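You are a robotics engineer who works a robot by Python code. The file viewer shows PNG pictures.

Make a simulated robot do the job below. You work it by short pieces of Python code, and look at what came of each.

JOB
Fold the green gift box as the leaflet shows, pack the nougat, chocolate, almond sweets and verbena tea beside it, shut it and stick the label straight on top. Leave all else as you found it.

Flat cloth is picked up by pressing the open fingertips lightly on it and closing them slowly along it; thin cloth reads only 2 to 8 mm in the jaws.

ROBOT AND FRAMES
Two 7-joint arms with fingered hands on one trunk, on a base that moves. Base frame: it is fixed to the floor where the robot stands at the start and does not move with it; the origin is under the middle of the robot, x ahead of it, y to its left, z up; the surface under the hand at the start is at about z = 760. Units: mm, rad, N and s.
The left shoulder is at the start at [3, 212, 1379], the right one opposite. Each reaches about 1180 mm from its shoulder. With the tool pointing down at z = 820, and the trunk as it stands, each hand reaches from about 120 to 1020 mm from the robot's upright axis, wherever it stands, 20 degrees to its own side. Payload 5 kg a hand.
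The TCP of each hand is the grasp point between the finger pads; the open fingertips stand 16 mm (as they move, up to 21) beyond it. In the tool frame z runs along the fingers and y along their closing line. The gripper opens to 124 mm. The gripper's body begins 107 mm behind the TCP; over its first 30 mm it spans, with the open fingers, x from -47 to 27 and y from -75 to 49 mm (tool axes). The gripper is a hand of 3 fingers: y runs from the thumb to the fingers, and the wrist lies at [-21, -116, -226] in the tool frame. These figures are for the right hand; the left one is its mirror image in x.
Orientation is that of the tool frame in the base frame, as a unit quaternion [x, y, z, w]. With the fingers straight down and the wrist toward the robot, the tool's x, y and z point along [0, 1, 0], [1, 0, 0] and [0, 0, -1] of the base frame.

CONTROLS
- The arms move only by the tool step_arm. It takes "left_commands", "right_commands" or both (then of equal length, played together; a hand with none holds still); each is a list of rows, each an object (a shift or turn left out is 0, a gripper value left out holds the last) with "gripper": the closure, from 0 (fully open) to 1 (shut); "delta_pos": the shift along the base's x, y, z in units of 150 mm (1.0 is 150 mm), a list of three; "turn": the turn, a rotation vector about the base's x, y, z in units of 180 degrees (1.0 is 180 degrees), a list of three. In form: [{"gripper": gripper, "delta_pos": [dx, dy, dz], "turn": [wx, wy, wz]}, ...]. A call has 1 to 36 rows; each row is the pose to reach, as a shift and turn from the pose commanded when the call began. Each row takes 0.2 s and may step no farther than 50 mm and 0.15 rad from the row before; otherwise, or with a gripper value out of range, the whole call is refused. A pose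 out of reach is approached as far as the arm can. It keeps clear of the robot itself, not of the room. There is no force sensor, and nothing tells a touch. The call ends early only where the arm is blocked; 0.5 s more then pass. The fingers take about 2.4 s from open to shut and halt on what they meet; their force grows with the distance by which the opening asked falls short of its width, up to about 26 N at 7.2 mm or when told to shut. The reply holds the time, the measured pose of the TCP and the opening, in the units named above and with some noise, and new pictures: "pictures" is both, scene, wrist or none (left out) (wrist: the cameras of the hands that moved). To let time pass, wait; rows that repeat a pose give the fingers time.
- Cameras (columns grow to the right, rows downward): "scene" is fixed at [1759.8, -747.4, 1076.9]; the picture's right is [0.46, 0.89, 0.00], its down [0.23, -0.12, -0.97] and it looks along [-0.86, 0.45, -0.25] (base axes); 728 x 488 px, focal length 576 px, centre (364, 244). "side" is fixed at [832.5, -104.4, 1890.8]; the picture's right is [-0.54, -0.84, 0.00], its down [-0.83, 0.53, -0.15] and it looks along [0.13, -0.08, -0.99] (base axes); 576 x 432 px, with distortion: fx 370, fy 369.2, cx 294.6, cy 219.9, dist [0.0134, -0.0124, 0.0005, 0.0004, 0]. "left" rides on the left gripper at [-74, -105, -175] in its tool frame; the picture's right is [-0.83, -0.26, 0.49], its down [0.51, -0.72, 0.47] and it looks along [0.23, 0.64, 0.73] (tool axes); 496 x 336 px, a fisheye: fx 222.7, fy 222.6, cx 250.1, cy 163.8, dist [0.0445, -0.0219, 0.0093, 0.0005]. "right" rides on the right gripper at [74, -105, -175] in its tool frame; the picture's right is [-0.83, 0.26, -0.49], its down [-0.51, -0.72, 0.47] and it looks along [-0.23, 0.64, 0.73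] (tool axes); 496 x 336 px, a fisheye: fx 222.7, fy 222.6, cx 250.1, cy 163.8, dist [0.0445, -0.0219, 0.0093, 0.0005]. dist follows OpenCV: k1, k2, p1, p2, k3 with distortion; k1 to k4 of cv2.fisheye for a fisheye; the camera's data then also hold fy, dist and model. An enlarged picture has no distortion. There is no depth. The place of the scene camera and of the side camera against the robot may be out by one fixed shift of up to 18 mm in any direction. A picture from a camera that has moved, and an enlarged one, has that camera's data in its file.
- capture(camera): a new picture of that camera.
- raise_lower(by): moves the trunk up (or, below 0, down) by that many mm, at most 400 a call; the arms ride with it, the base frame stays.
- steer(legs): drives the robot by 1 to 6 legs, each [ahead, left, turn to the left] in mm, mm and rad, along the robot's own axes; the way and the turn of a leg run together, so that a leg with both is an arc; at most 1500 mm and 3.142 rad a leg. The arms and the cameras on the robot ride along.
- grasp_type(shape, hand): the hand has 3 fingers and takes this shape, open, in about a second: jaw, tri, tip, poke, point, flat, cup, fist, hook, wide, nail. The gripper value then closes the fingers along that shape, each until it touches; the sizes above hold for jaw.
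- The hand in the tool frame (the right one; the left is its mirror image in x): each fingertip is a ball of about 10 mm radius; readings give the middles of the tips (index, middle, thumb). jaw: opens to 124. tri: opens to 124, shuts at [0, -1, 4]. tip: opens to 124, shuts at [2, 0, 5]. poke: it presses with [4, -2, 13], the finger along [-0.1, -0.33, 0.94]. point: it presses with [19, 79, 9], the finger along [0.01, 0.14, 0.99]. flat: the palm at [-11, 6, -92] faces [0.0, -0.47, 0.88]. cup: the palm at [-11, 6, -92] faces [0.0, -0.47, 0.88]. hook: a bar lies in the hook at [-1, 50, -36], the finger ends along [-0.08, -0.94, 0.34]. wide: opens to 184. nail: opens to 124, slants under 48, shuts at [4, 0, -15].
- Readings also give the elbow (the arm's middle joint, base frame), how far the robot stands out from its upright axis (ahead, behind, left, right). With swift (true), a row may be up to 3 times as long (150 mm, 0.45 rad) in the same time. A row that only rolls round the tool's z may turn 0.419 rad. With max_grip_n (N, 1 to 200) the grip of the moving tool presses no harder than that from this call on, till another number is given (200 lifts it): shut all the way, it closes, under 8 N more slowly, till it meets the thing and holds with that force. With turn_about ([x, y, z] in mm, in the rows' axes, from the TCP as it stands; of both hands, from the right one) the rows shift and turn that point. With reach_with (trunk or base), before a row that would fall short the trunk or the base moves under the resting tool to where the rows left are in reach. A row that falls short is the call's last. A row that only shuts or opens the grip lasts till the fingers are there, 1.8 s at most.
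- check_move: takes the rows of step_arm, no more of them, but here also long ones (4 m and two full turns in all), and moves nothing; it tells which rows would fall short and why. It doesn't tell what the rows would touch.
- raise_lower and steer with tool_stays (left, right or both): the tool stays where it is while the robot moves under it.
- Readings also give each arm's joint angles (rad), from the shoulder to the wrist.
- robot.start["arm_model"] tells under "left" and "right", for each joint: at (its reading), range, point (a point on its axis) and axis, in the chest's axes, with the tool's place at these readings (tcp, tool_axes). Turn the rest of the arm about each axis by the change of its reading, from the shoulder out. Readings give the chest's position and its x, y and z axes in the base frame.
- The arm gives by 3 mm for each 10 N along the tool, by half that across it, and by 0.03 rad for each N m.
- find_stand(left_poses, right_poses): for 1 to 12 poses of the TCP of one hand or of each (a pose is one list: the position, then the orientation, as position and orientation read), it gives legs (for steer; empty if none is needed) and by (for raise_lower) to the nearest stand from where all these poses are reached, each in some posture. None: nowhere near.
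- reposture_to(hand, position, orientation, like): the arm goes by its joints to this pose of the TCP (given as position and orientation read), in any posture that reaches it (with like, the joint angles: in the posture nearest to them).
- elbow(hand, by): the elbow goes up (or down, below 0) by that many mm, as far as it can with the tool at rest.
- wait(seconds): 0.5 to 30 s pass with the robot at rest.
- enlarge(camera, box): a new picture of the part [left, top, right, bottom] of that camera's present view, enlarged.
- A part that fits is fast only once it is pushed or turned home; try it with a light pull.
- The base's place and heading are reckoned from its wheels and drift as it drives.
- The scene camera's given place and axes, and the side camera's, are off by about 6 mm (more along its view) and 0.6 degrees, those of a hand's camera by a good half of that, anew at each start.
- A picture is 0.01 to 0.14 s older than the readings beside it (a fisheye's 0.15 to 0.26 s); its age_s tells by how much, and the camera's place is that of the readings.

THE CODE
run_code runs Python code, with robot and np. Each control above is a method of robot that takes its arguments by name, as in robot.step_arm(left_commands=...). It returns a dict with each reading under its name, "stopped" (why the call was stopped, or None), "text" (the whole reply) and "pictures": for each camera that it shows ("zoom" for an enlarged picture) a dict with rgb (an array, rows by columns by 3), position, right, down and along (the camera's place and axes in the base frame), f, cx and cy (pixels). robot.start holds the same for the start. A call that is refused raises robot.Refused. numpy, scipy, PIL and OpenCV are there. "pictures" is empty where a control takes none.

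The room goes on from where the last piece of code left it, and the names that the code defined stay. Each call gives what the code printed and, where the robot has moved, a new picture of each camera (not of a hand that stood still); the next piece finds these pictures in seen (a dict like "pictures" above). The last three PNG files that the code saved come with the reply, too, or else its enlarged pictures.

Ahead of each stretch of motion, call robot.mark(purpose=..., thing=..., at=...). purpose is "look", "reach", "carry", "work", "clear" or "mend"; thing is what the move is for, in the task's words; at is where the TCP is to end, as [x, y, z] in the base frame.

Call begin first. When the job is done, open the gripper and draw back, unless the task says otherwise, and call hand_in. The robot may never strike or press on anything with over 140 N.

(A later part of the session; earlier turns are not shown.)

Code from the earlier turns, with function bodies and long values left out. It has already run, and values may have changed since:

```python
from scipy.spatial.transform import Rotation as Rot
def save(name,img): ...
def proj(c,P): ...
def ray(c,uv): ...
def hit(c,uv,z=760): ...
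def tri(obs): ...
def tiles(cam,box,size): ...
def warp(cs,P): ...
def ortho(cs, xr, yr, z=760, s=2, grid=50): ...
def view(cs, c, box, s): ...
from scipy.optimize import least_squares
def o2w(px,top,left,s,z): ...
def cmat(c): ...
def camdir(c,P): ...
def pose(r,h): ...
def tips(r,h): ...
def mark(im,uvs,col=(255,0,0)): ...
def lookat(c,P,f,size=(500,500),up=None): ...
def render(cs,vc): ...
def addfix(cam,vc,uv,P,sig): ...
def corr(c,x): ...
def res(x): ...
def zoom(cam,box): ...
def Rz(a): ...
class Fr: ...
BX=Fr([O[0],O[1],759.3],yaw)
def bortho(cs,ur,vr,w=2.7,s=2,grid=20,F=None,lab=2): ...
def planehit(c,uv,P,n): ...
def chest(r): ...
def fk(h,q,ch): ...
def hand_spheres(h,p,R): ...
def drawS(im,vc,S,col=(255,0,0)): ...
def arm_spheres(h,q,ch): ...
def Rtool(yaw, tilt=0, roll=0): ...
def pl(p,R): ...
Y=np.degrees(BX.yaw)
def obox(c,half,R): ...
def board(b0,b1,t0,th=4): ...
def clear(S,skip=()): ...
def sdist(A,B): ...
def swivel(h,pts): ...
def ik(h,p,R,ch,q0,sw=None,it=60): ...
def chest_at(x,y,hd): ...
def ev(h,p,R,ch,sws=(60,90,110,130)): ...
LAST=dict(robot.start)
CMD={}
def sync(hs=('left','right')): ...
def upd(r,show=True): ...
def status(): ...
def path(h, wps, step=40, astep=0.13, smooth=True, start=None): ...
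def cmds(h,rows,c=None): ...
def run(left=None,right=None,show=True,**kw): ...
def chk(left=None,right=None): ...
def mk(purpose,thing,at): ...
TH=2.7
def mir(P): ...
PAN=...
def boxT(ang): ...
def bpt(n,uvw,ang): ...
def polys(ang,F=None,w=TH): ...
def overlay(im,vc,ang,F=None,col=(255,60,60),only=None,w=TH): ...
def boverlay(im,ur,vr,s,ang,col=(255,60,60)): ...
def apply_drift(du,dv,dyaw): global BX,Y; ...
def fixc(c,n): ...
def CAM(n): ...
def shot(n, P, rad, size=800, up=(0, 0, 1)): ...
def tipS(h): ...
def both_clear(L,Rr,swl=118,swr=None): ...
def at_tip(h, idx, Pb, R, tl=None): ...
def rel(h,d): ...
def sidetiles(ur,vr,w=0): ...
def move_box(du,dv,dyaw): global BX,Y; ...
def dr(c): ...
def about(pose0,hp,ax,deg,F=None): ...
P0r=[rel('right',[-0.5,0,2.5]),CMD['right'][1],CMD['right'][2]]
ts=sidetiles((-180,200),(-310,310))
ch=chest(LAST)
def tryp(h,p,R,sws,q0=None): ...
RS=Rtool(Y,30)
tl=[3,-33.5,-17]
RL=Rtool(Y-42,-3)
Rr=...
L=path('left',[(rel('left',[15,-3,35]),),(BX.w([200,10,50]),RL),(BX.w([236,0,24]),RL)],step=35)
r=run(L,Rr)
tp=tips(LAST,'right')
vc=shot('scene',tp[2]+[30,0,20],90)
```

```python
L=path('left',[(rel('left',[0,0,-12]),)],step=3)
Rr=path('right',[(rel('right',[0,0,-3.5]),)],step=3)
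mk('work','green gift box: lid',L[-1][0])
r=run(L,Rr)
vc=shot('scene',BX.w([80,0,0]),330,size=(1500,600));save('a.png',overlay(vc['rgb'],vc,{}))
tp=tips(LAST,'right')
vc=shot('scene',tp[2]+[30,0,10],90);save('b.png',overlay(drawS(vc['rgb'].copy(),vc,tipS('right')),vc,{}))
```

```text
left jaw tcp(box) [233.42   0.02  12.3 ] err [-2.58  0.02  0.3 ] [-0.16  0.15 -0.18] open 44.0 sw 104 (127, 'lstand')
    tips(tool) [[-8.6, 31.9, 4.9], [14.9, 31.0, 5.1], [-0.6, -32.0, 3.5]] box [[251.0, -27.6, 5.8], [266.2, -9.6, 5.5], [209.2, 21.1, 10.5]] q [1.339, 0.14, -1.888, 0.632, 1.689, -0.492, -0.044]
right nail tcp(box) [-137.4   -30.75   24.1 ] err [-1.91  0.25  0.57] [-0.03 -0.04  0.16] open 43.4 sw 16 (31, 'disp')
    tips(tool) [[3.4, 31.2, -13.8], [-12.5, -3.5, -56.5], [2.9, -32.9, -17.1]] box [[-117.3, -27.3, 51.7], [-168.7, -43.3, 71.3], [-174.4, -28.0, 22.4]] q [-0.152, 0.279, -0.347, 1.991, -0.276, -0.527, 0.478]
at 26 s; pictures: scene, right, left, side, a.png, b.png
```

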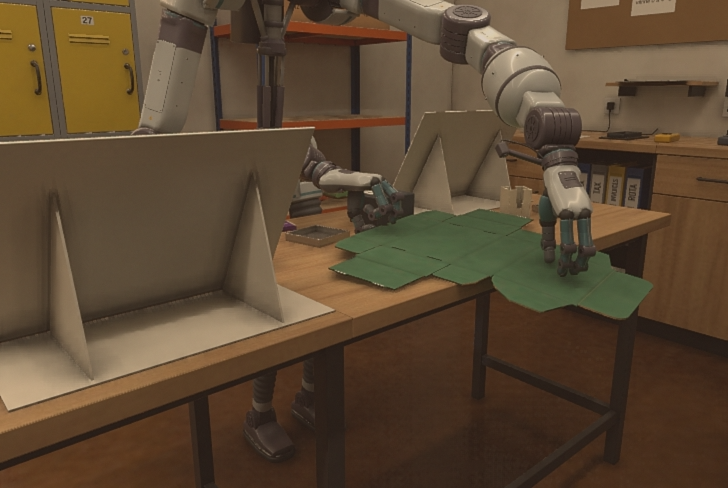

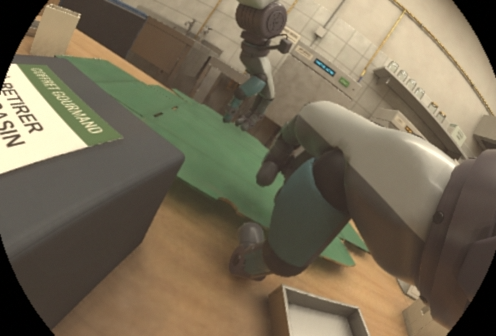

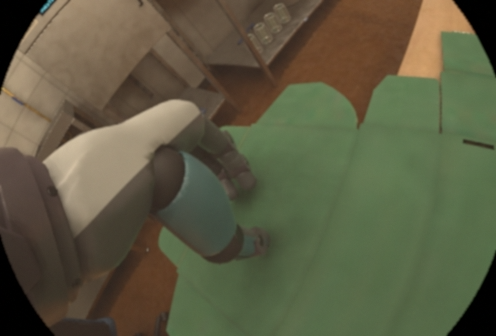

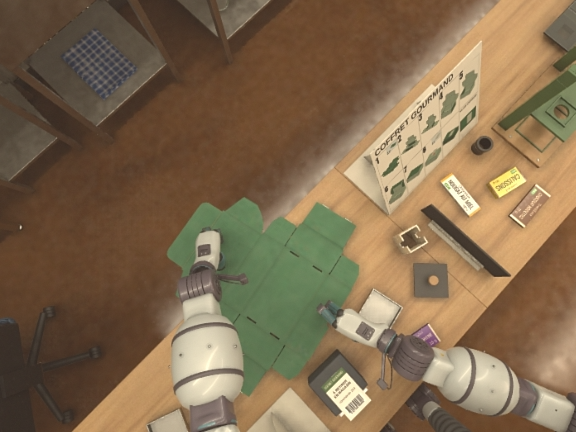

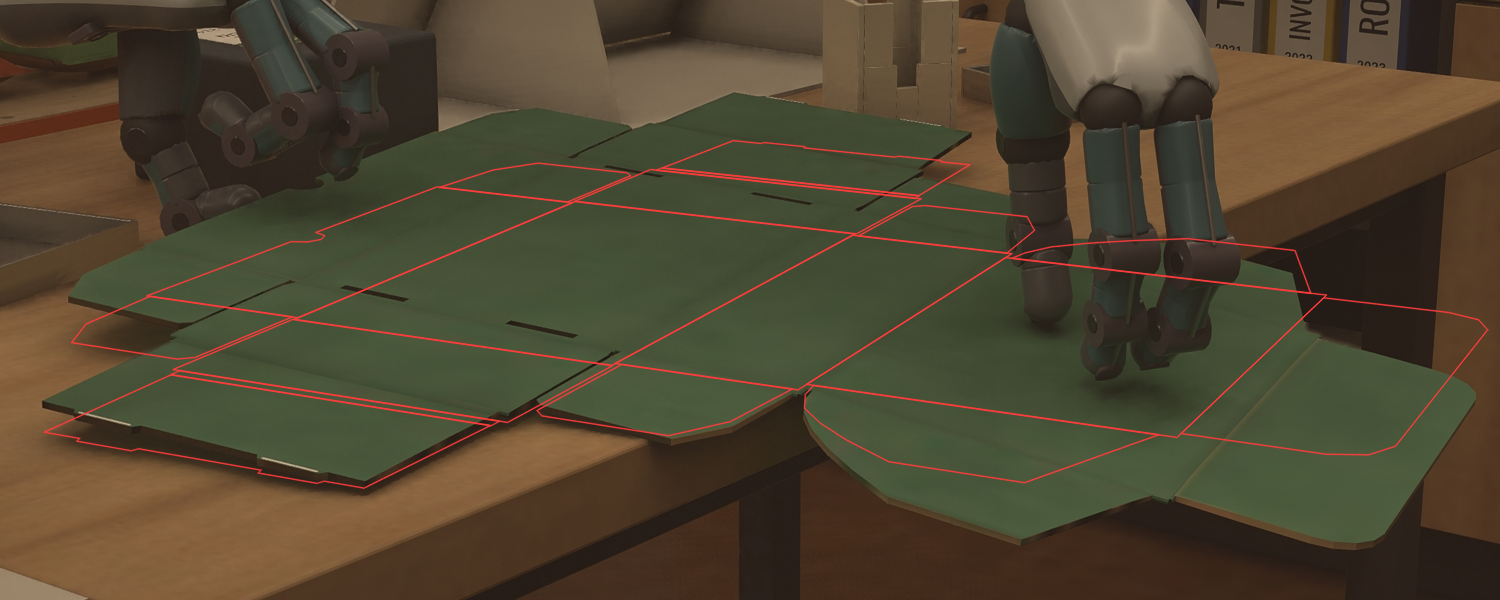

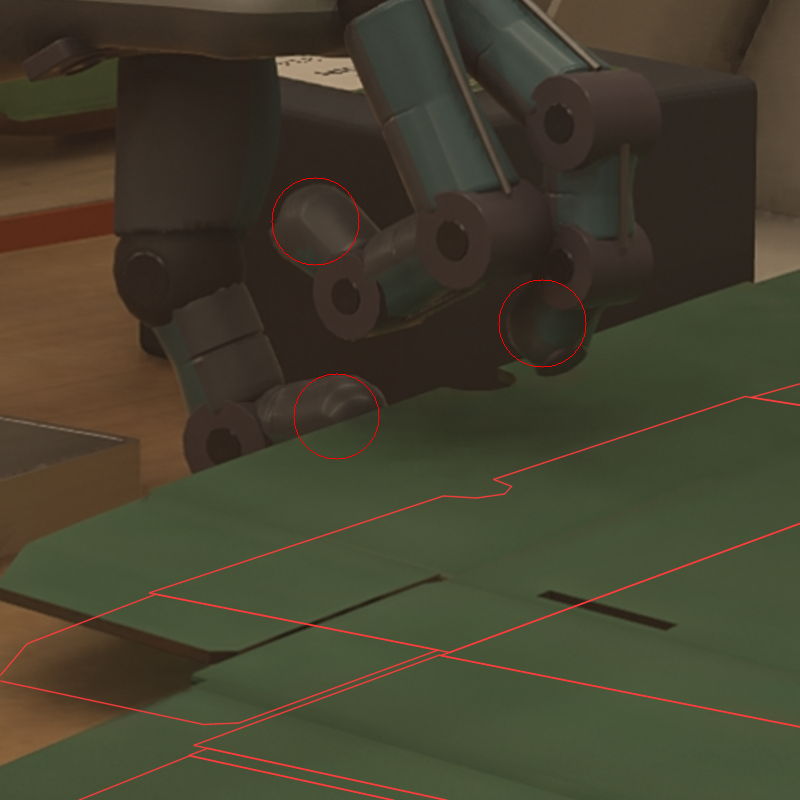

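```python
L=path('left',[(rel('left',[0,0,-1.6]),)],step=1)
r=run(L,None)
tp=tips(LAST,'right')
vc=shot('scene',tp[2]+[30,0,10],90);save('b.png',overlay(drawS(vc['rgb'].copy(),vc,tipS('right')),vc,{}))
vs=shot('right',BX.w([-150,0,25]),70);save('a.png',drawS(vs['rgb'].copy(),vs,tipS('right')))
```

```text
left jaw tcp(box) [231.39   0.62  13.6 ] err [-4.61  0.62  3.2 ] [-0.16  0.15 -0.18] open 42.3 sw 104 (125, 'lstand')
    tips(tool) [[-7.8, 31.1, 5.3], [14.9, 31.0, 5.1], [-0.2, -32.2, 3.8]] box [[248.9, -25.8, 6.7], [264.1, -9.0, 6.8], [207.3, 22.2, 11.5]] q [1.335, 0.138, -1.883, 0.623, 1.693, -0.494, -0.052]
right nail tcp(box) [-137.31  -30.79   24.1 ] err [-1.82  0.21  0.57] [-0.03 -0.04  0.16] open 43.4 sw 16 (31, 'disp')
    tips(tool) [[3.4, 31.2, -13.8], [-12.5, -3.5, -56.5], [2.9, -32.9, -17.1]] box [[-117.2, -27.3, 51.7], [-168.6, -43.4, 71.3], [-174.4, -28.0, 22.4]] q [-0.152, 0.279, -0.347, 1.991, -0.276, -0.527, 0.478]
at 27 s; pictures: scene, side, b.png, a.png
```

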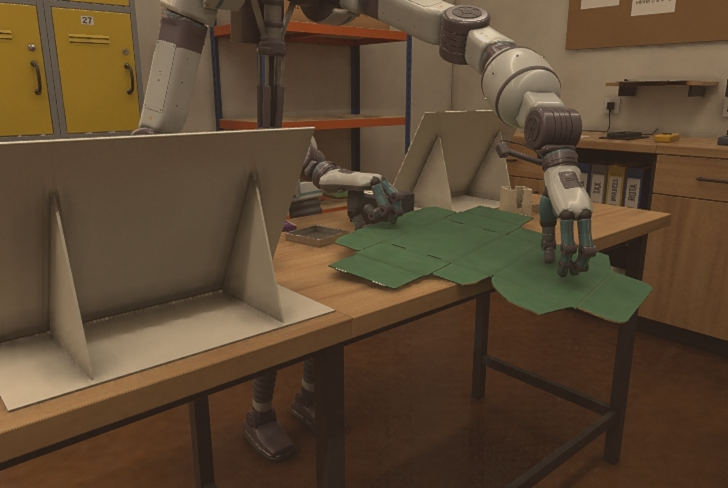

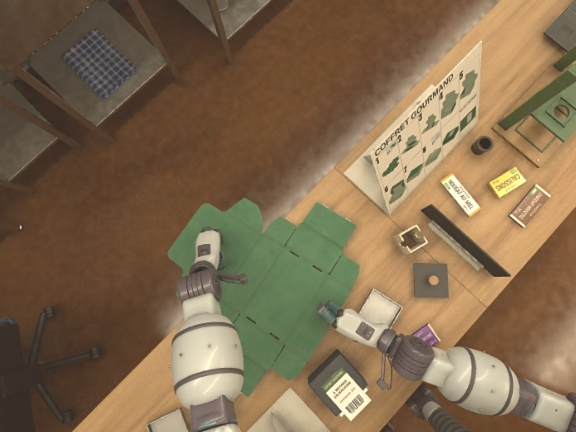

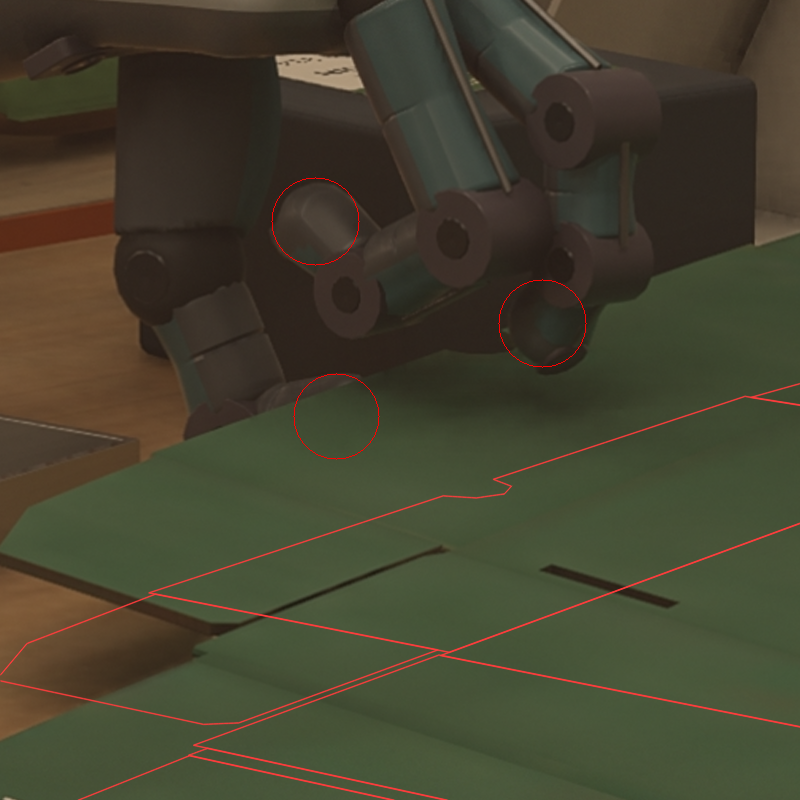

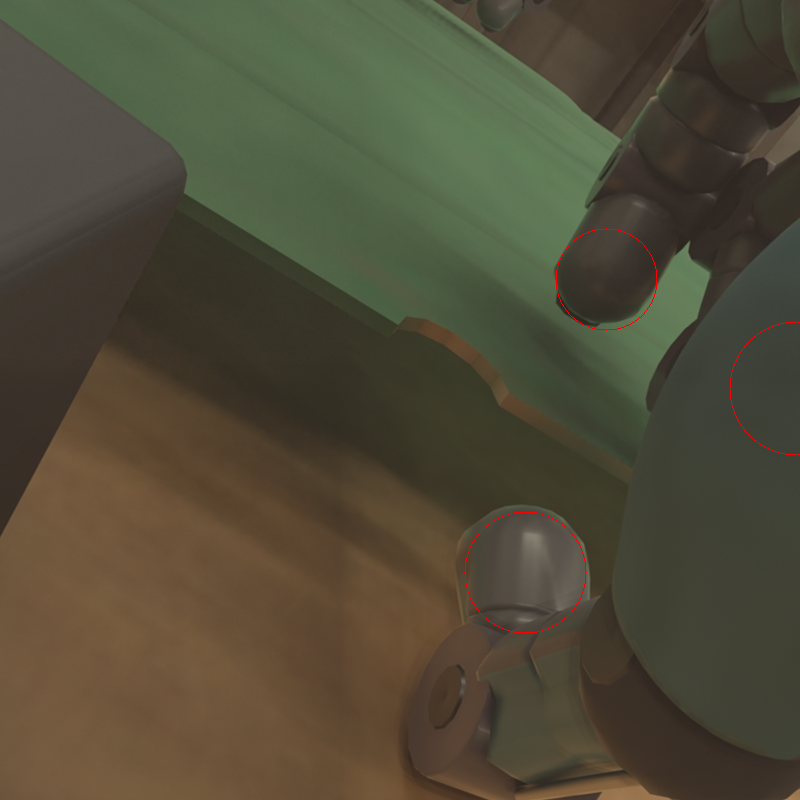

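```python
Rr=path('right',[(rel('right',[10,0,-1.5]),),(rel('right',[29,0,-1]),)],step=10)
mk('work','green gift box: front wall',Rr[-1][0])
r=run(None,Rr,show=False)
RH=Rtool(Y-80,0)
L=path('left',[(rel('left',[0,0,14]),),(rel('left',[-30,8,45]),Rtool(Y-48,-3)),(BX.w([40,62,75]),Rtool(Y-76,0)),(BX.w([2,66,48]),RH)],step=30)
both_clear(L,None,swl=104)
mk('reach','green gift box: base',BX.w([2,66,15]))
r=run(L,None)
vc=shot('scene',BX.w([80,0,0]),330,size=(1500,600));save('a.png',overlay(vc['rgb'],vc,{}))
```

```text
min clear L (75, 'lstand') R (26, 'disp') between 94 ik err 0 0
left jaw tcp(box) [ 1.49 67.69 45.2 ] err [-0.51  1.69 -2.8 ] [-0.27 -0.31  0.39] open 42.9 sw 106 (76, 'lstand')
    tips(tool) [[-7.8, 31.1, 5.3], [14.9, 31.0, 5.1], [-0.3, -33.2, 3.5]] box [[-0.5, 35.7, 40.0], [21.8, 39.9, 40.3], [-4.8, 100.3, 41.5]] q [1.44, 0.595, -1.979, 1.538, 1.592, -0.393, -0.347]
right nail tcp(box) [-109.71  -30.3    22.9 ] err [-3.23  0.7   0.37] [ 0.06 -0.12  0.09] open 43.7 sw 16 (27, 'disp')
    tips(tool) [[3.4, 31.2, -13.8], [-12.5, -3.5, -56.5], [2.9, -32.9, -17.1]] box [[-89.7, -26.9, 50.5], [-141.1, -42.9, 70.0], [-146.8, -27.5, 21.2]] q [-0.087, 0.267, -0.358, 1.946, -0.258, -0.538, 0.469]
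at 32 s; pictures: scene, right, left, side, a.png
```

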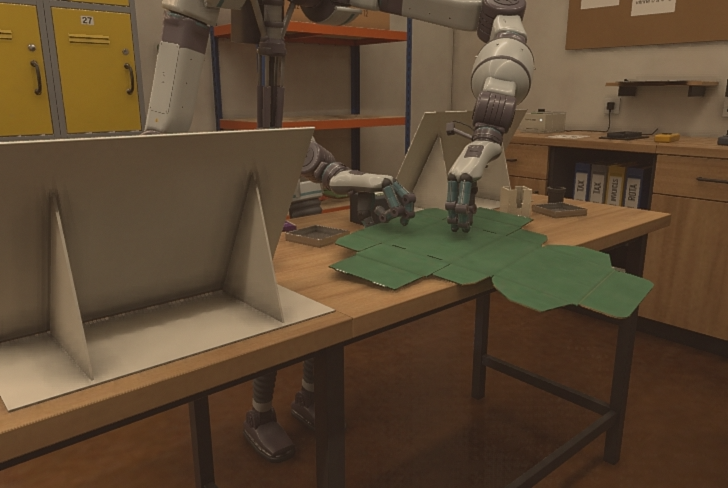

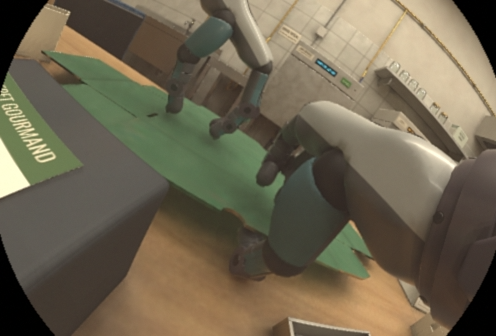

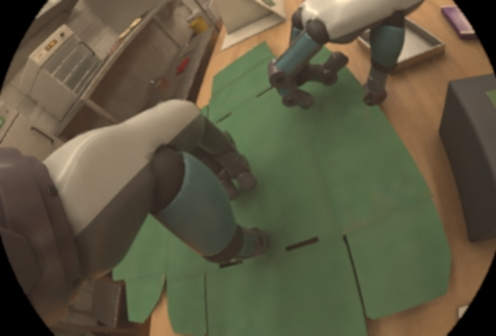

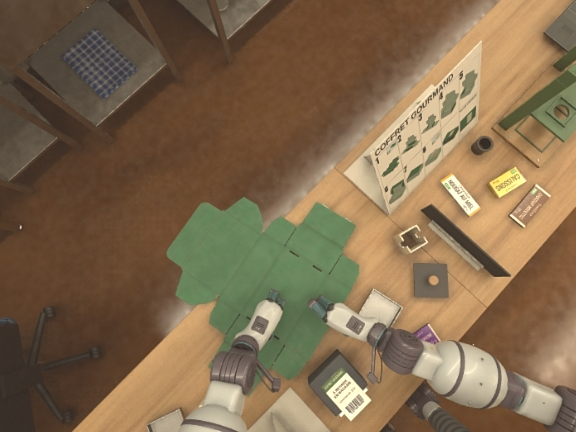

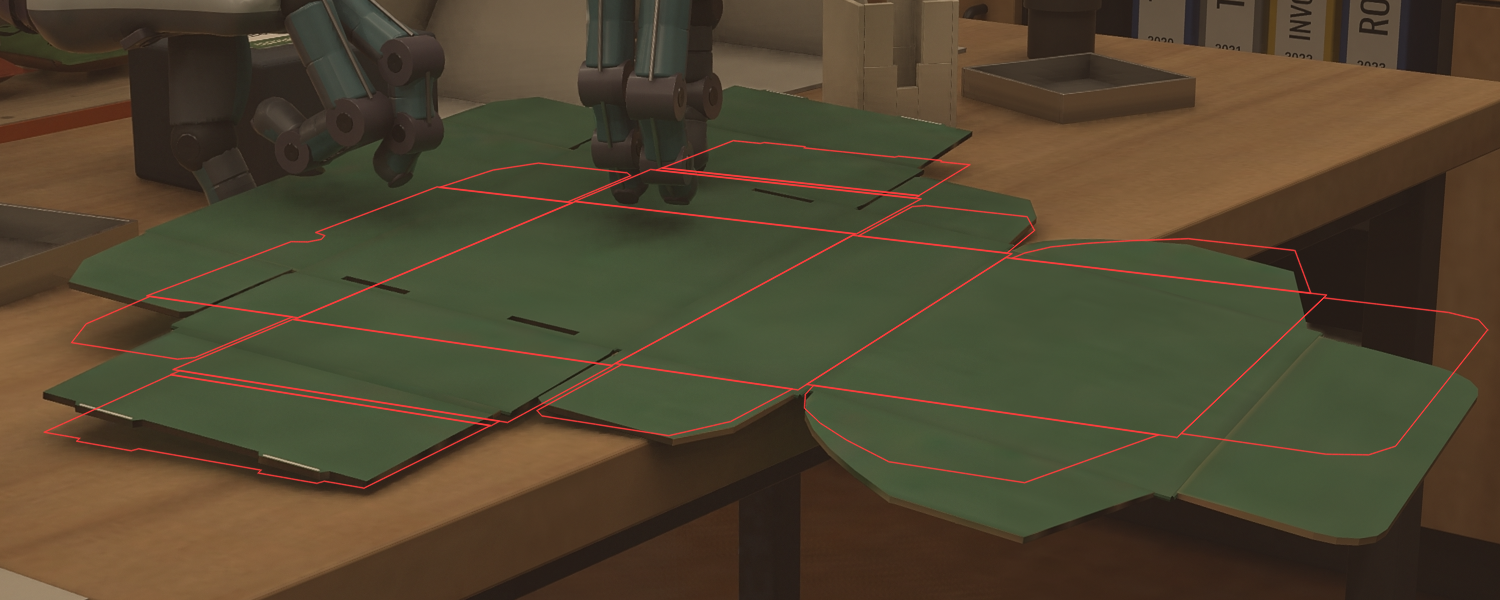

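```python
L=path('left',[(BX.w([2,66,24]),RH),(BX.w([2,66,15.5]),RH)],step=6)
mk('work','green gift box: base',L[-1][0])
r=run(L,None)
vc=shot('scene',BX.w([80,0,0]),330,size=(1500,600));save('a.png',overlay(vc['rgb'],vc,{'F':26}))
ts=sidetiles((-180,200),(-310,310))
save('b.png',boverlay(bortho(ts,(-180,200),(-310,310),s=2.5,grid=0),(-180,200),(-310,310),2.5,{}))
```

```text
left jaw tcp(box) [-1.35 65.57 20.1 ] err [-3.35 -0.43  4.6 ] [-0.23  0.03  0.5 ] open 43.7 sw 106 (62, 'lstand')
    tips(tool) [[-7.5, 29.7, 5.1], [14.9, 31.0, 5.1], [-0.3, -33.2, 3.5]] box [[-3.3, 35.0, 15.1], [18.9, 37.8, 15.1], [-7.7, 98.1, 16.5]] q [1.398, 0.572, -1.977, 1.487, 1.623, -0.375, -0.394]
right nail tcp(box) [-110.26  -30.05   22.1 ] err [-3.77  0.95 -0.43] [-0.02 -0.2   0.  ] open 42.7 sw 16 (25, 'disp')
    tips(tool) [[3.4, 31.2, -13.8], [-12.5, -3.5, -56.5], [3.4, -33.0, -15.2]] box [[-90.2, -26.6, 49.7], [-141.7, -42.5, 69.2], [-146.4, -26.6, 18.6]] q [-0.091, 0.265, -0.358, 1.939, -0.26, -0.531, 0.469]
at 33 s; pictures: scene, left, side, a.png, b.png
```

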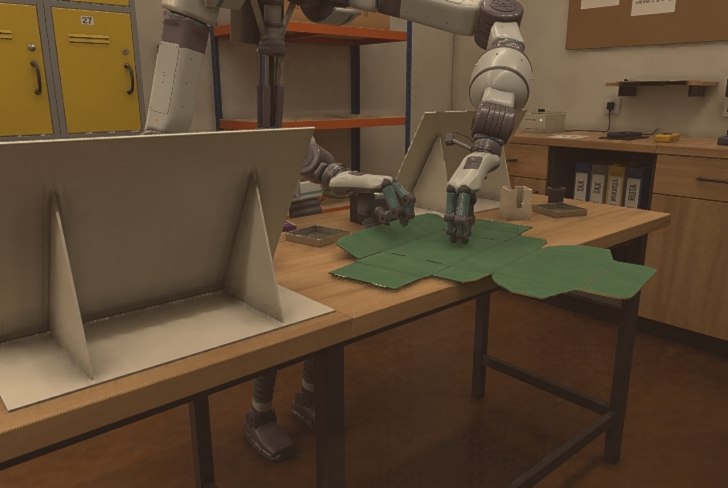

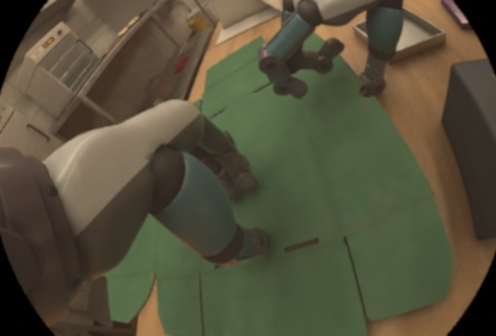

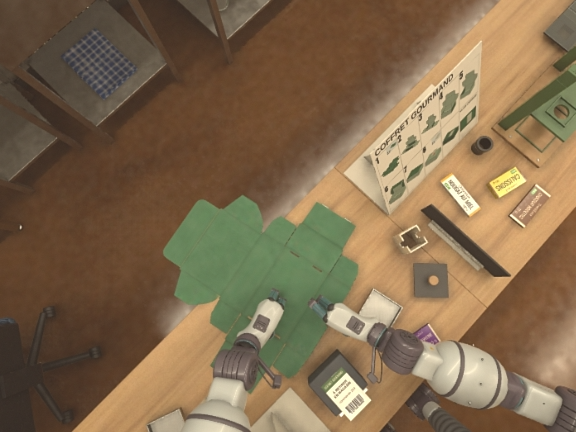

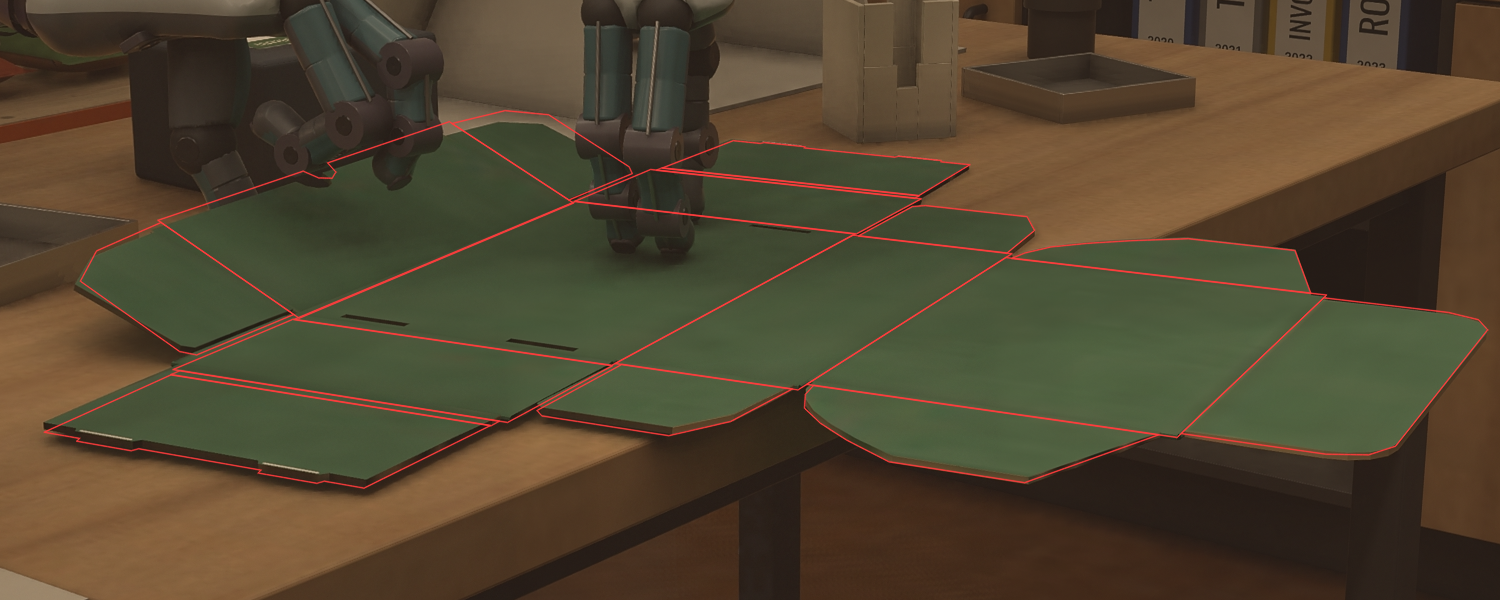

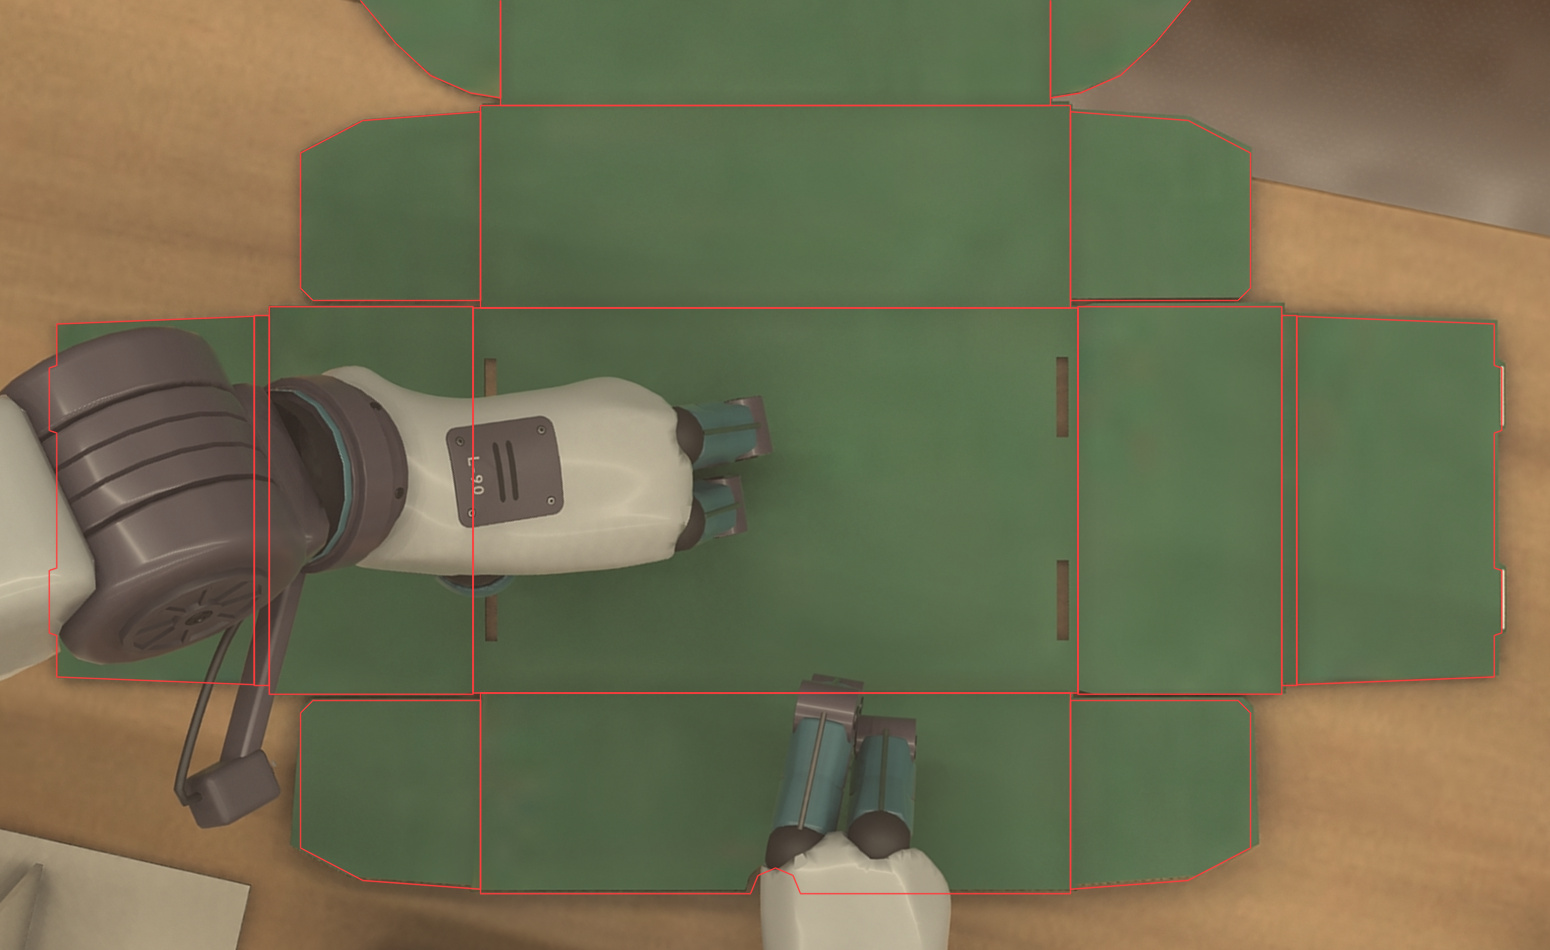

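```python
TLN=np.array([3,-33,-17.])
def fw(th,rad=69,off=11.3,v=-27.5,du=1.0):
    a=np.radians(th);return np.array([-77+du-rad*np.cos(a)-off*np.sin(a),v,1.35+rad*np.sin(a)-off*np.cos(a)])
def fpose(th,**k):
    f=np.clip((th-27)/73,0,1);R=Rtool(Y-8*f,30-22*f)
    return [at_tip('right',2,fw(th,**k),R,TLN),R,CMD['right'][2]]
print(BX.b(fpose(26.7)[0]),BX.b(CMD['right'][0]))
L=[[rel('left',[0,0,-2.5]),CMD['left'][1],CMD['left'][2]]]
Rr=[fpose(t) for t in np.arange(28,101,6)]
both_clear(L,Rr,swl=106)
mk('work','green gift box: front wall',Rr[-1][0])
r=run(L,Rr)
vc=shot('scene',BX.w([-50,0,30]),220,size=(1400,700));save('a.png',overlay(vc['rgb'],vc,{'F':100}))
```

```text
[-105.64  -30.5    24.04] [-106.49  -31.     22.53]
min clear L (61, 'lstand') R (29, 'disp') between 40 ik err 0 0
left jaw tcp(box) [-0.34 67.31 18.5 ] err [-2.34  1.31  5.5 ] [-0.11  0.01  0.03] open 41.5 sw 106 (62, 'lstand')
    tips(tool) [[-8.0, 27.1, 3.4], [15.3, 29.8, 3.8], [-0.1, -28.6, 3.0]] box [[-3.5, 39.2, 15.2], [19.9, 40.6, 14.7], [-5.4, 95.5, 15.4]] q [1.393, 0.571, -1.97, 1.478, 1.637, -0.384, -0.419]
right nail tcp(box) [-45.61 -33.38  60.7 ] err [-4.75  1.97  1.68] [-0.23 -0.13  0.09] open 42.8 sw 19 (110, 'disp')
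    tips(tool) [[3.4, 31.2, -13.8], [-12.5, -3.5, -56.5], [2.9, -32.8, -15.8]] box [[-16.5, -33.9, 78.8], [-58.7, -44.0, 116.2], [-79.6, -25.7, 71.7]] q [0.234, 0.232, -0.435, 1.89, -0.07, -1.182, 0.469]
at 36 s; pictures: scene, right, side, a.png
```

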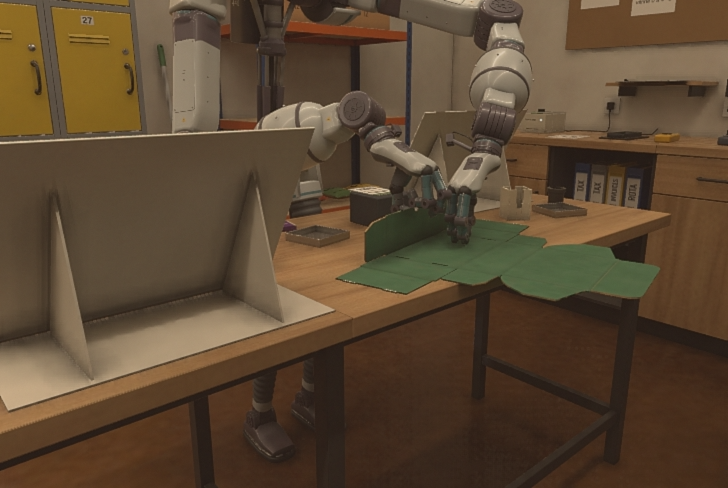

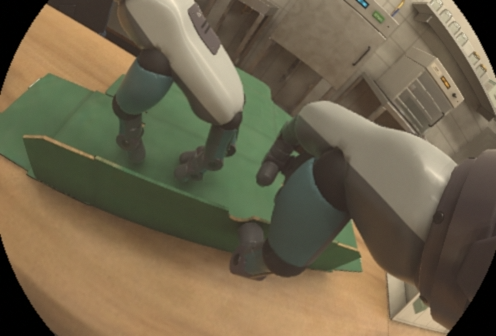

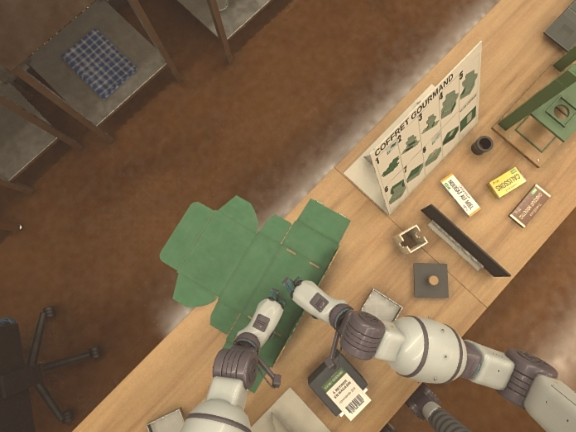

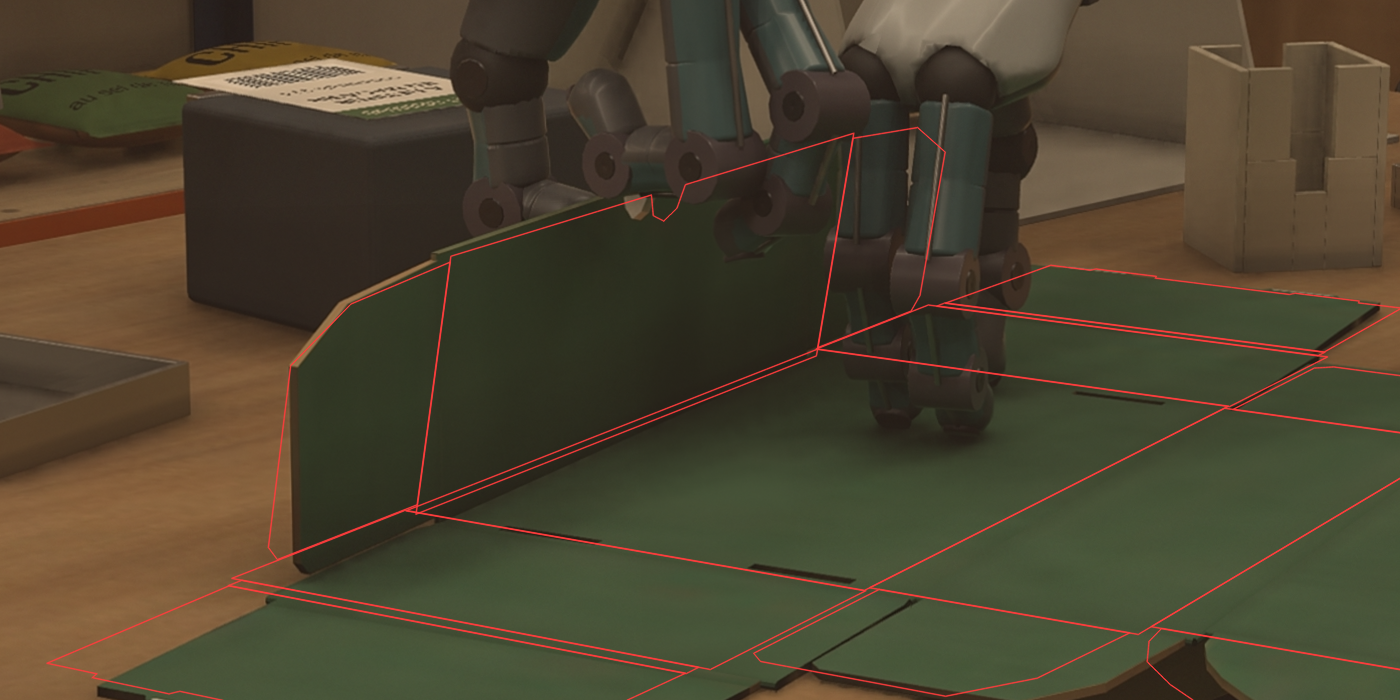

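```python
from matplotlib.path import Path as MPath
```

```text
Traceback (most recent call last):
  File "code41", line 2, in <module>
    from matplotlib.path import Path as MPath
ModuleNotFoundError: No module named 'matplotlib'
at 36 s; pictures: none, as the robot has not moved
```

```python
from scipy.ndimage import map_coordinates,gaussian_filter
def inpoly(pts,poly):
    x,y=pts[:,0],pts[:,1];ins=np.zeros(len(pts),bool);n=len(poly)
    for i in range(n):
        x1,y1=poly[i];x2,y2=poly[(i+1)%n]
        if y1!=y2: ins^=((y1>y)!=(y2>y))&(x<(x2-x1)*(y-y1)/(y2-y1)+x1)
    return ins
ES={}
for n,(par,hp,ax,poly) in PAN.items():
    poly=np.array(poly,float);area=np.sum(poly[:,0]*np.roll(poly[:,1],-1)-np.roll(poly[:,0],-1)*poly[:,1]);pts=[]
    for i in range(len(poly)):
        a,b=poly[i],poly[(i+1)%len(poly)];Ln=np.linalg.norm(b-a)
        if Ln<9: continue
        t=(b-a)/Ln;nn=np.array([t[1],-t[0]])*np.sign(area)
        for s_ in np.linspace(3,Ln-3,max(2,int(Ln/7))): pts.append([*(a+t*s_),*t,*nn])
    ES[n]=np.array(pts)
def green(im):
    f=gaussian_filter(im.astype(float),(0.8,0.8,0));return np.minimum(f[...,1]-f[...,0],f[...,1]-f[...,2]-4)/(f[...,1]+12)
ANG={'F':90}
def frame_of(x,F0): 
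    F=Fr(F0.w([x[0],x[1],0]),F0.yaw+np.radians(x[2]));return F
def robotS():
    ch=chest(LAST);S=[]
    for h in('left','right'):
        S+=[arm_spheres(h,LAST[h+'_joint angles'],ch),hand_spheres(h,*pose(LAST,h))]
        p,R=pose(LAST,h)
        for t,b in zip(LAST[h+'_fingertips'],([0,40,-75],[-20*(1 if h=='right' else -1),40,-75],[0,-45,-70])):
            S.append(np.c_[p+np.linspace(t,b,5)@R.T,np.full(5,17.)])
    return np.vstack(S)
def hits(c,P,T,F,skip=None,eps=1.0):
    o=F.b(c);D=F.b(P)-o;Ln=np.linalg.norm(D,axis=1);occ=np.zeros(len(P),bool);anyh=np.zeros(len(P),bool)
    for m,(R,t) in T.items():
        ol=(o-t)@R;Dl=D@R
        s_=(TH/2-ol[2])/np.where(np.abs(Dl[:,2])<1e-9,1e-9,Dl[:,2]);q=ol[:2]+Dl[:,:2]*s_[:,None]
        i=inpoly(q,PAN[m][3])&(s_>0);anyh|=i
        if m!=skip: occ|=i&(s_<1-6/Ln)
    return occ,anyh
def fitbox(views,free=(),ang=None,wins=(14,7,3,2),pose_free=True,commit=True,rig=None):
    global BX,Y,ANG
    ang=dict(ANG if ang is None else ang);F0=BX;x=np.r_[0,0,0,[ang.get(k,0) for k in free]].astype(float);x00=x.copy()
    G=[green(v['rgb']) for v in views];RS_=robotS()
    def A(x): a=dict(ang);a.update(zip(free,x[3:]));return a
    for win in wins:
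        F=frame_of(x,F0);T=boxT(A(x));M=[]
        for v,g in zip(views,G):
            c=v['position'];Hh,Ww=g.shape
            for n,E in ES.items():
                R,t=T[n];w=TH if ((F.b(c)-t)@R)[2]>0 else 0
                Pl=np.c_[E[:,:2],np.full(len(E),w)];P=F.w(Pl@R.T+t)
                dep=(P-c)@v['along']
                if (dep<20).any(): continue
                uv=proj(v,P);tt=proj(v,F.w((Pl+np.c_[E[:,2:4],np.zeros(len(E))])@R.T+t))-uv;no=proj(v,F.w((Pl+np.c_[E[:,4:6],np.zeros(len(E))])@R.T+t))-uv
                nn=np.c_[tt[:,1],-tt[:,0]];nn/=np.linalg.norm(nn,axis=1)[:,None]+1e-9;nn*=np.sign((nn*no).sum(1))[:,None]
                sc_=v['f']/dep
                occ,_=hits(c,P,T,F,n)
                Po=P+(nn[:,:1]*v['right']+nn[:,1:]*v['down'])*4;_,ah=hits(c,Po,T,F)
                D=P-c;Ln=np.linalg.norm(D,axis=1);D/=Ln[:,None];s_=(RS_[:,:3]-c)@D.T;d2=((RS_[:,:3]-c)**2).sum(1)[:,None]-s_**2
                ro=((d2<(RS_[:,3:]+3)**2)&(s_>30)&(s_<Ln[None]+15)).any(0)
                for i in np.where(~occ&~ah&~ro)[0]:
                    ss=np.arange(-win-2,win+2.01,0.25);q=uv[i]+ss[:,None]*sc_[i]*nn[i]
                    if q.min()<1 or q[:,0].max()>Ww-2 or q[:,1].max()>Hh-2: continue
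                    pr=map_coordinates(g,[q[:,1],q[:,0]],order=1)
                    k=np.where((pr[:-1]>0.02)&(pr[1:]<=0.02))[0];k=[j for j in k if 6<=j<len(pr)-7 and pr[j-6:j].min()>0.02 and pr[j+2:j+7].max()<0.02]
                    if not k: continue
                    j=min(k,key=lambda j:abs(ss[j]));M.append((v,n,Pl[i],q[j]+(q[j+1]-q[j])*(pr[j]-0.02)/(pr[j]-pr[j+1]),nn[i],sc_[i]))
        grp={}
        for m in M: grp.setdefault((id(m[0]),m[1]),[]).append(m)
        grp=[(g_[0][0],g_[0][1],*[np.array([m[k] for m in g_]) for k in(2,3,4,5)]) for g_ in grp.values()]
        def rs(x):
            F=frame_of(x,F0);T=boxT(A(x));o=[]
            for v,n,Pl,q,nn,s_ in grp: o.append(((proj(v,F.w(Pl@T[n][0].T+T[n][1]))-q)*nn).sum(1)/s_)
            o.append((x[:3]-x00[:3])*(0.02 if pose_free else 50));o.append((x[3:]-x00[3:])*0.01)
            return np.concatenate(o)
        so=least_squares(rs,x,loss='cauchy',f_scale=max(0.6,win/4));x=so.x
    cnt={}
    for g_ in grp: cnt[g_[1]]=cnt.get(g_[1],0)+len(g_[2])
    print('fit',x[:3],{k:round(float(a),1) for k,a in zip(free,x[3:])},'med res %.2f'%np.median(np.abs(so.fun)),cnt)
    if commit: BX=frame_of(x,F0);Y=np.degrees(BX.yaw);ANG=A(x)
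    return frame_of(x,F0),A(x)
def views(zc=60,rs=340,rc=330,uc=60):
    return [shot('side',BX.w([uc,0,zc/2]),rs,size=(1360,1200)),shot('scene',BX.w([uc,0,zc]),rc,size=(1400,900))]
def showfit(V,names='ab'):
    for v,nm in zip(V,names): save(nm+'.png',overlay(v['rgb'],v,ANG))
V=views(uc=100);move_box(8,0,3);fitbox(V,['F','lid','eFR','eFL']);showfit(V)
```

```text
fit [-0.57 -3.9   0.13] {'F': 90.8, 'lid': -0.2, 'eFR': 0.7, 'eFL': 1.3} med res 0.22 {'base': 8, 'F': 17, 'lid': 10, 'tuck': 92, 'eBL': 34, 'eFL': 10, 'dL': 58, 'SL': 3, 'IL': 28, 'eBR': 34, 'eFR': 31, 'dR': 57, 'SR': 12, 'IR': 76, 'B': 2, 'spR': 1}
at 36 s; pictures: a.png, b.png
```

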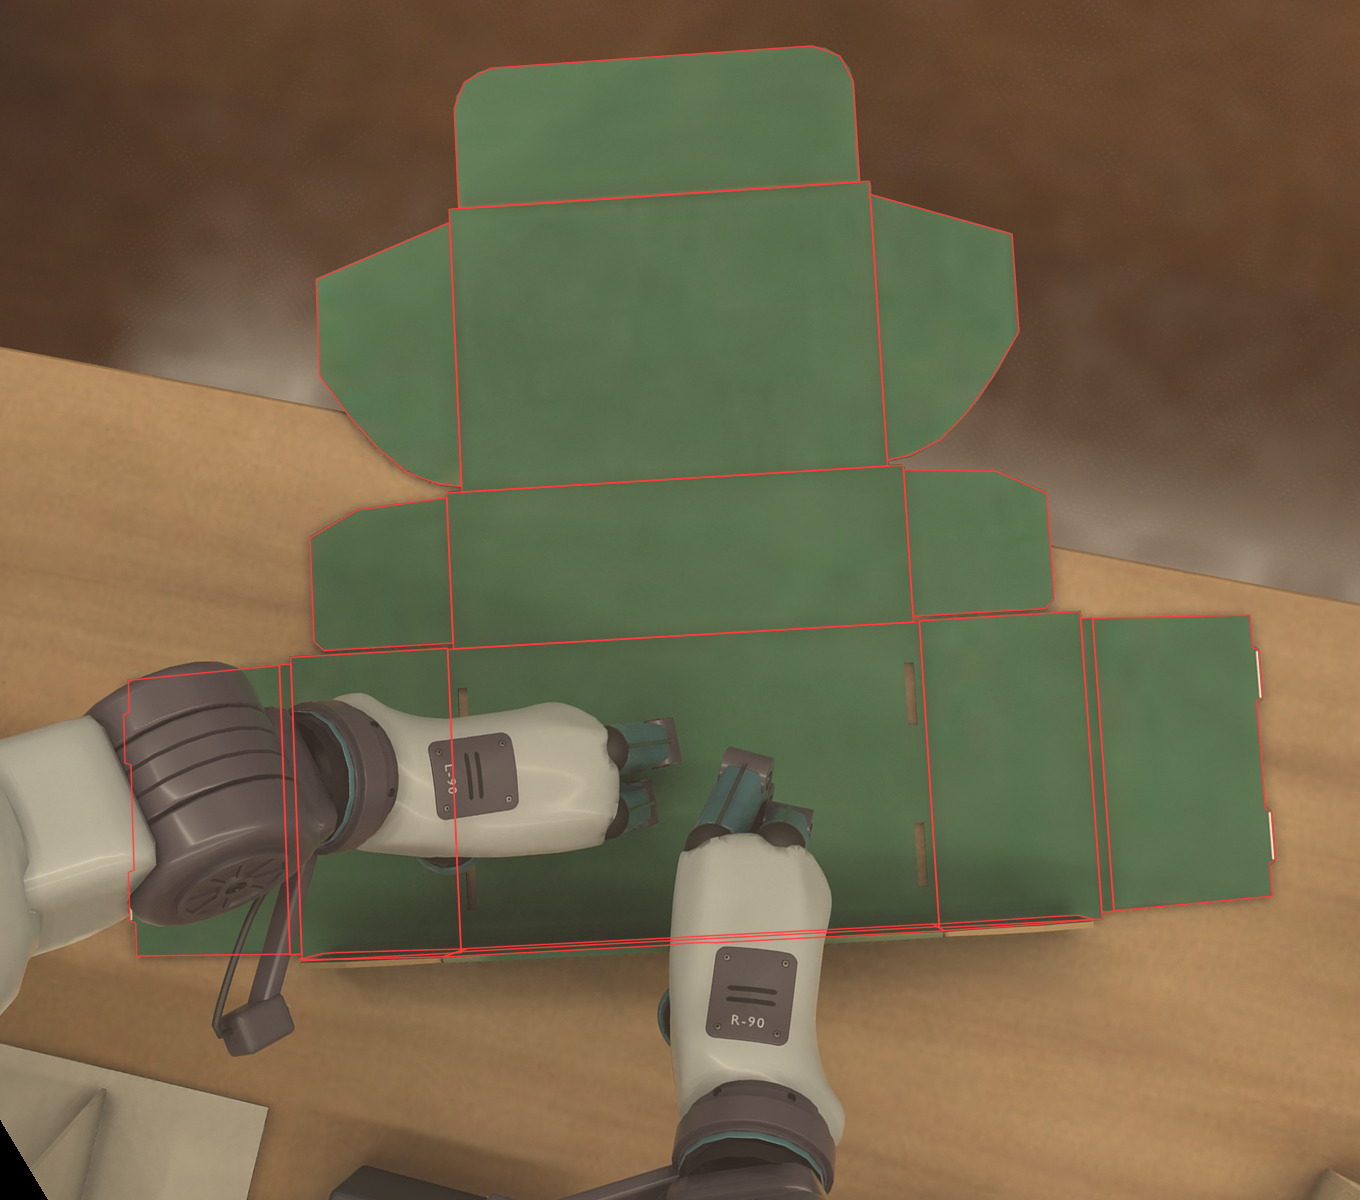

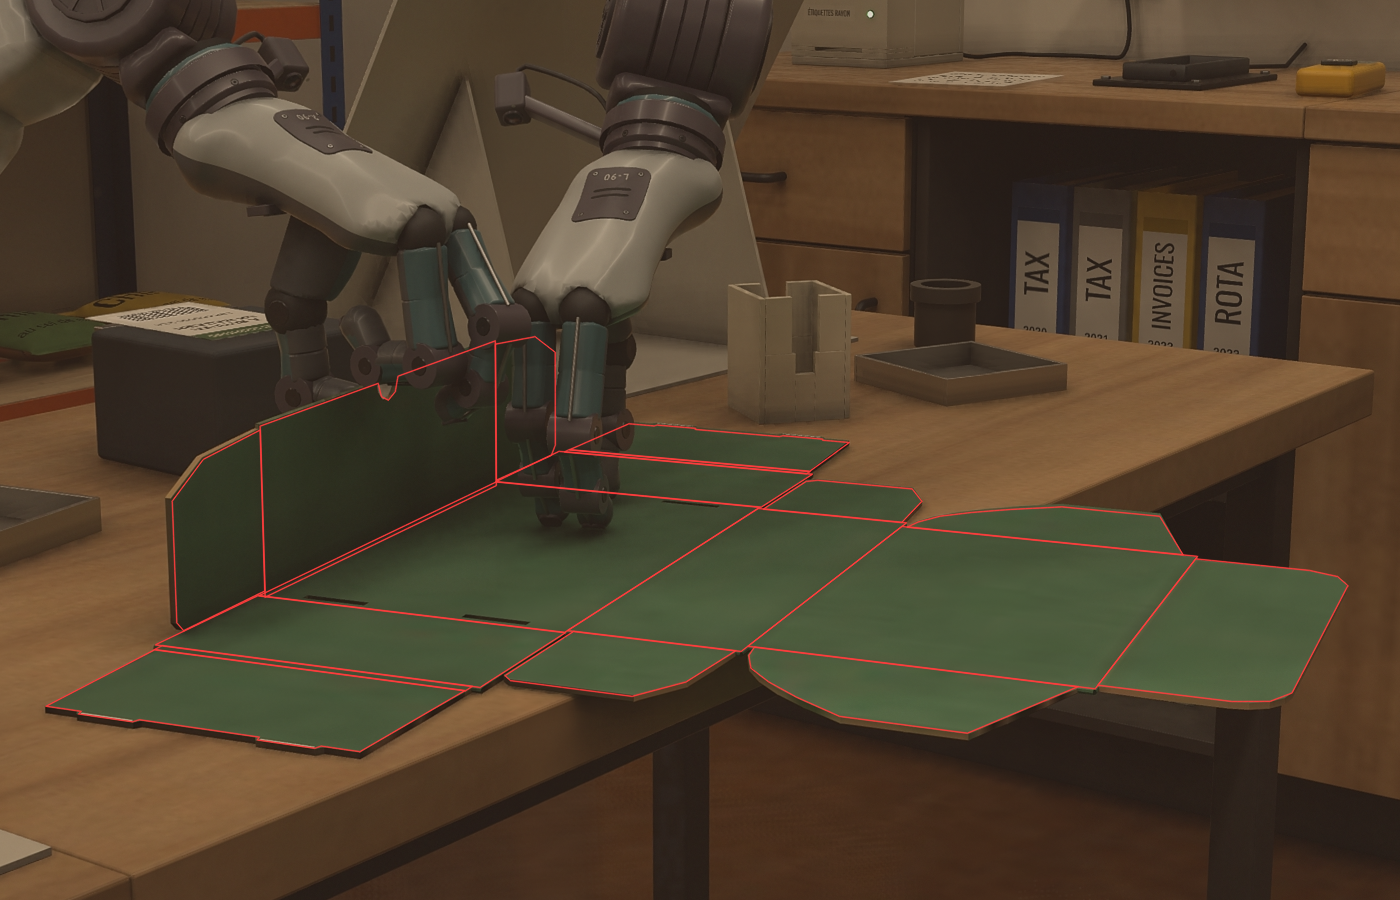

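```python
print(BX.b(tips(LAST,'right')))
Rr=path('right',[(rel('right',[-22,0,-5]),)],step=11)
r=run(None,Rr)
V=views(uc=100);fitbox(V,['F','eFR','eFL'],ang={**ANG,'F':80});showfit(V[1:])
```

```text
[[-25.72 -28.64  78.78]
 [-68.4  -36.38 116.18]
 [-88.28 -16.98  71.67]]
left jaw tcp(box) [-3.99 71.52 18.7 ] err [-2.17  1.39  5.7 ] [ 0.11 -0.02  0.14] open 41.3 sw 106 (63, 'lstand')
    tips(tool) [[-8.0, 27.1, 3.4], [15.3, 29.8, 3.8], [-0.1, -28.6, 3.0]] box [[-8.6, 43.7, 15.2], [14.8, 43.8, 14.9], [-7.6, 99.9, 15.8]] q [1.395, 0.569, -1.97, 1.48, 1.634, -0.386, -0.414]
right nail tcp(box) [-74.7  -27.47  55.3 ] err [-2.56  1.26  1.28] [-0.28 -0.28 -0.07] open 43.2 sw 19 (94, 'disp')
    tips(tool) [[3.4, 31.2, -13.8], [-12.5, -3.5, -56.5], [3.0, -33.4, -17.1]] box [[-45.7, -29.7, 73.5], [-88.5, -37.3, 110.7], [-109.0, -17.6, 67.4]] q [0.19, 0.248, -0.431, 1.932, -0.08, -1.178, 0.476]
fit [ 0.03  0.03 -0.  ] {'F': 73.3, 'eFR': 0.7, 'eFL': 1.3} med res 0.22 {'F': 31, 'lid': 10, 'tuck': 92, 'eBL': 34, 'eFL': 9, 'dL': 58, 'SL': 3, 'IL': 27, 'eBR': 34, 'eFR': 33, 'dR': 57, 'SR': 12, 'IR': 76, 'B': 2, 'spR': 1}
at 37 s; pictures: scene, right, side, a.png
```

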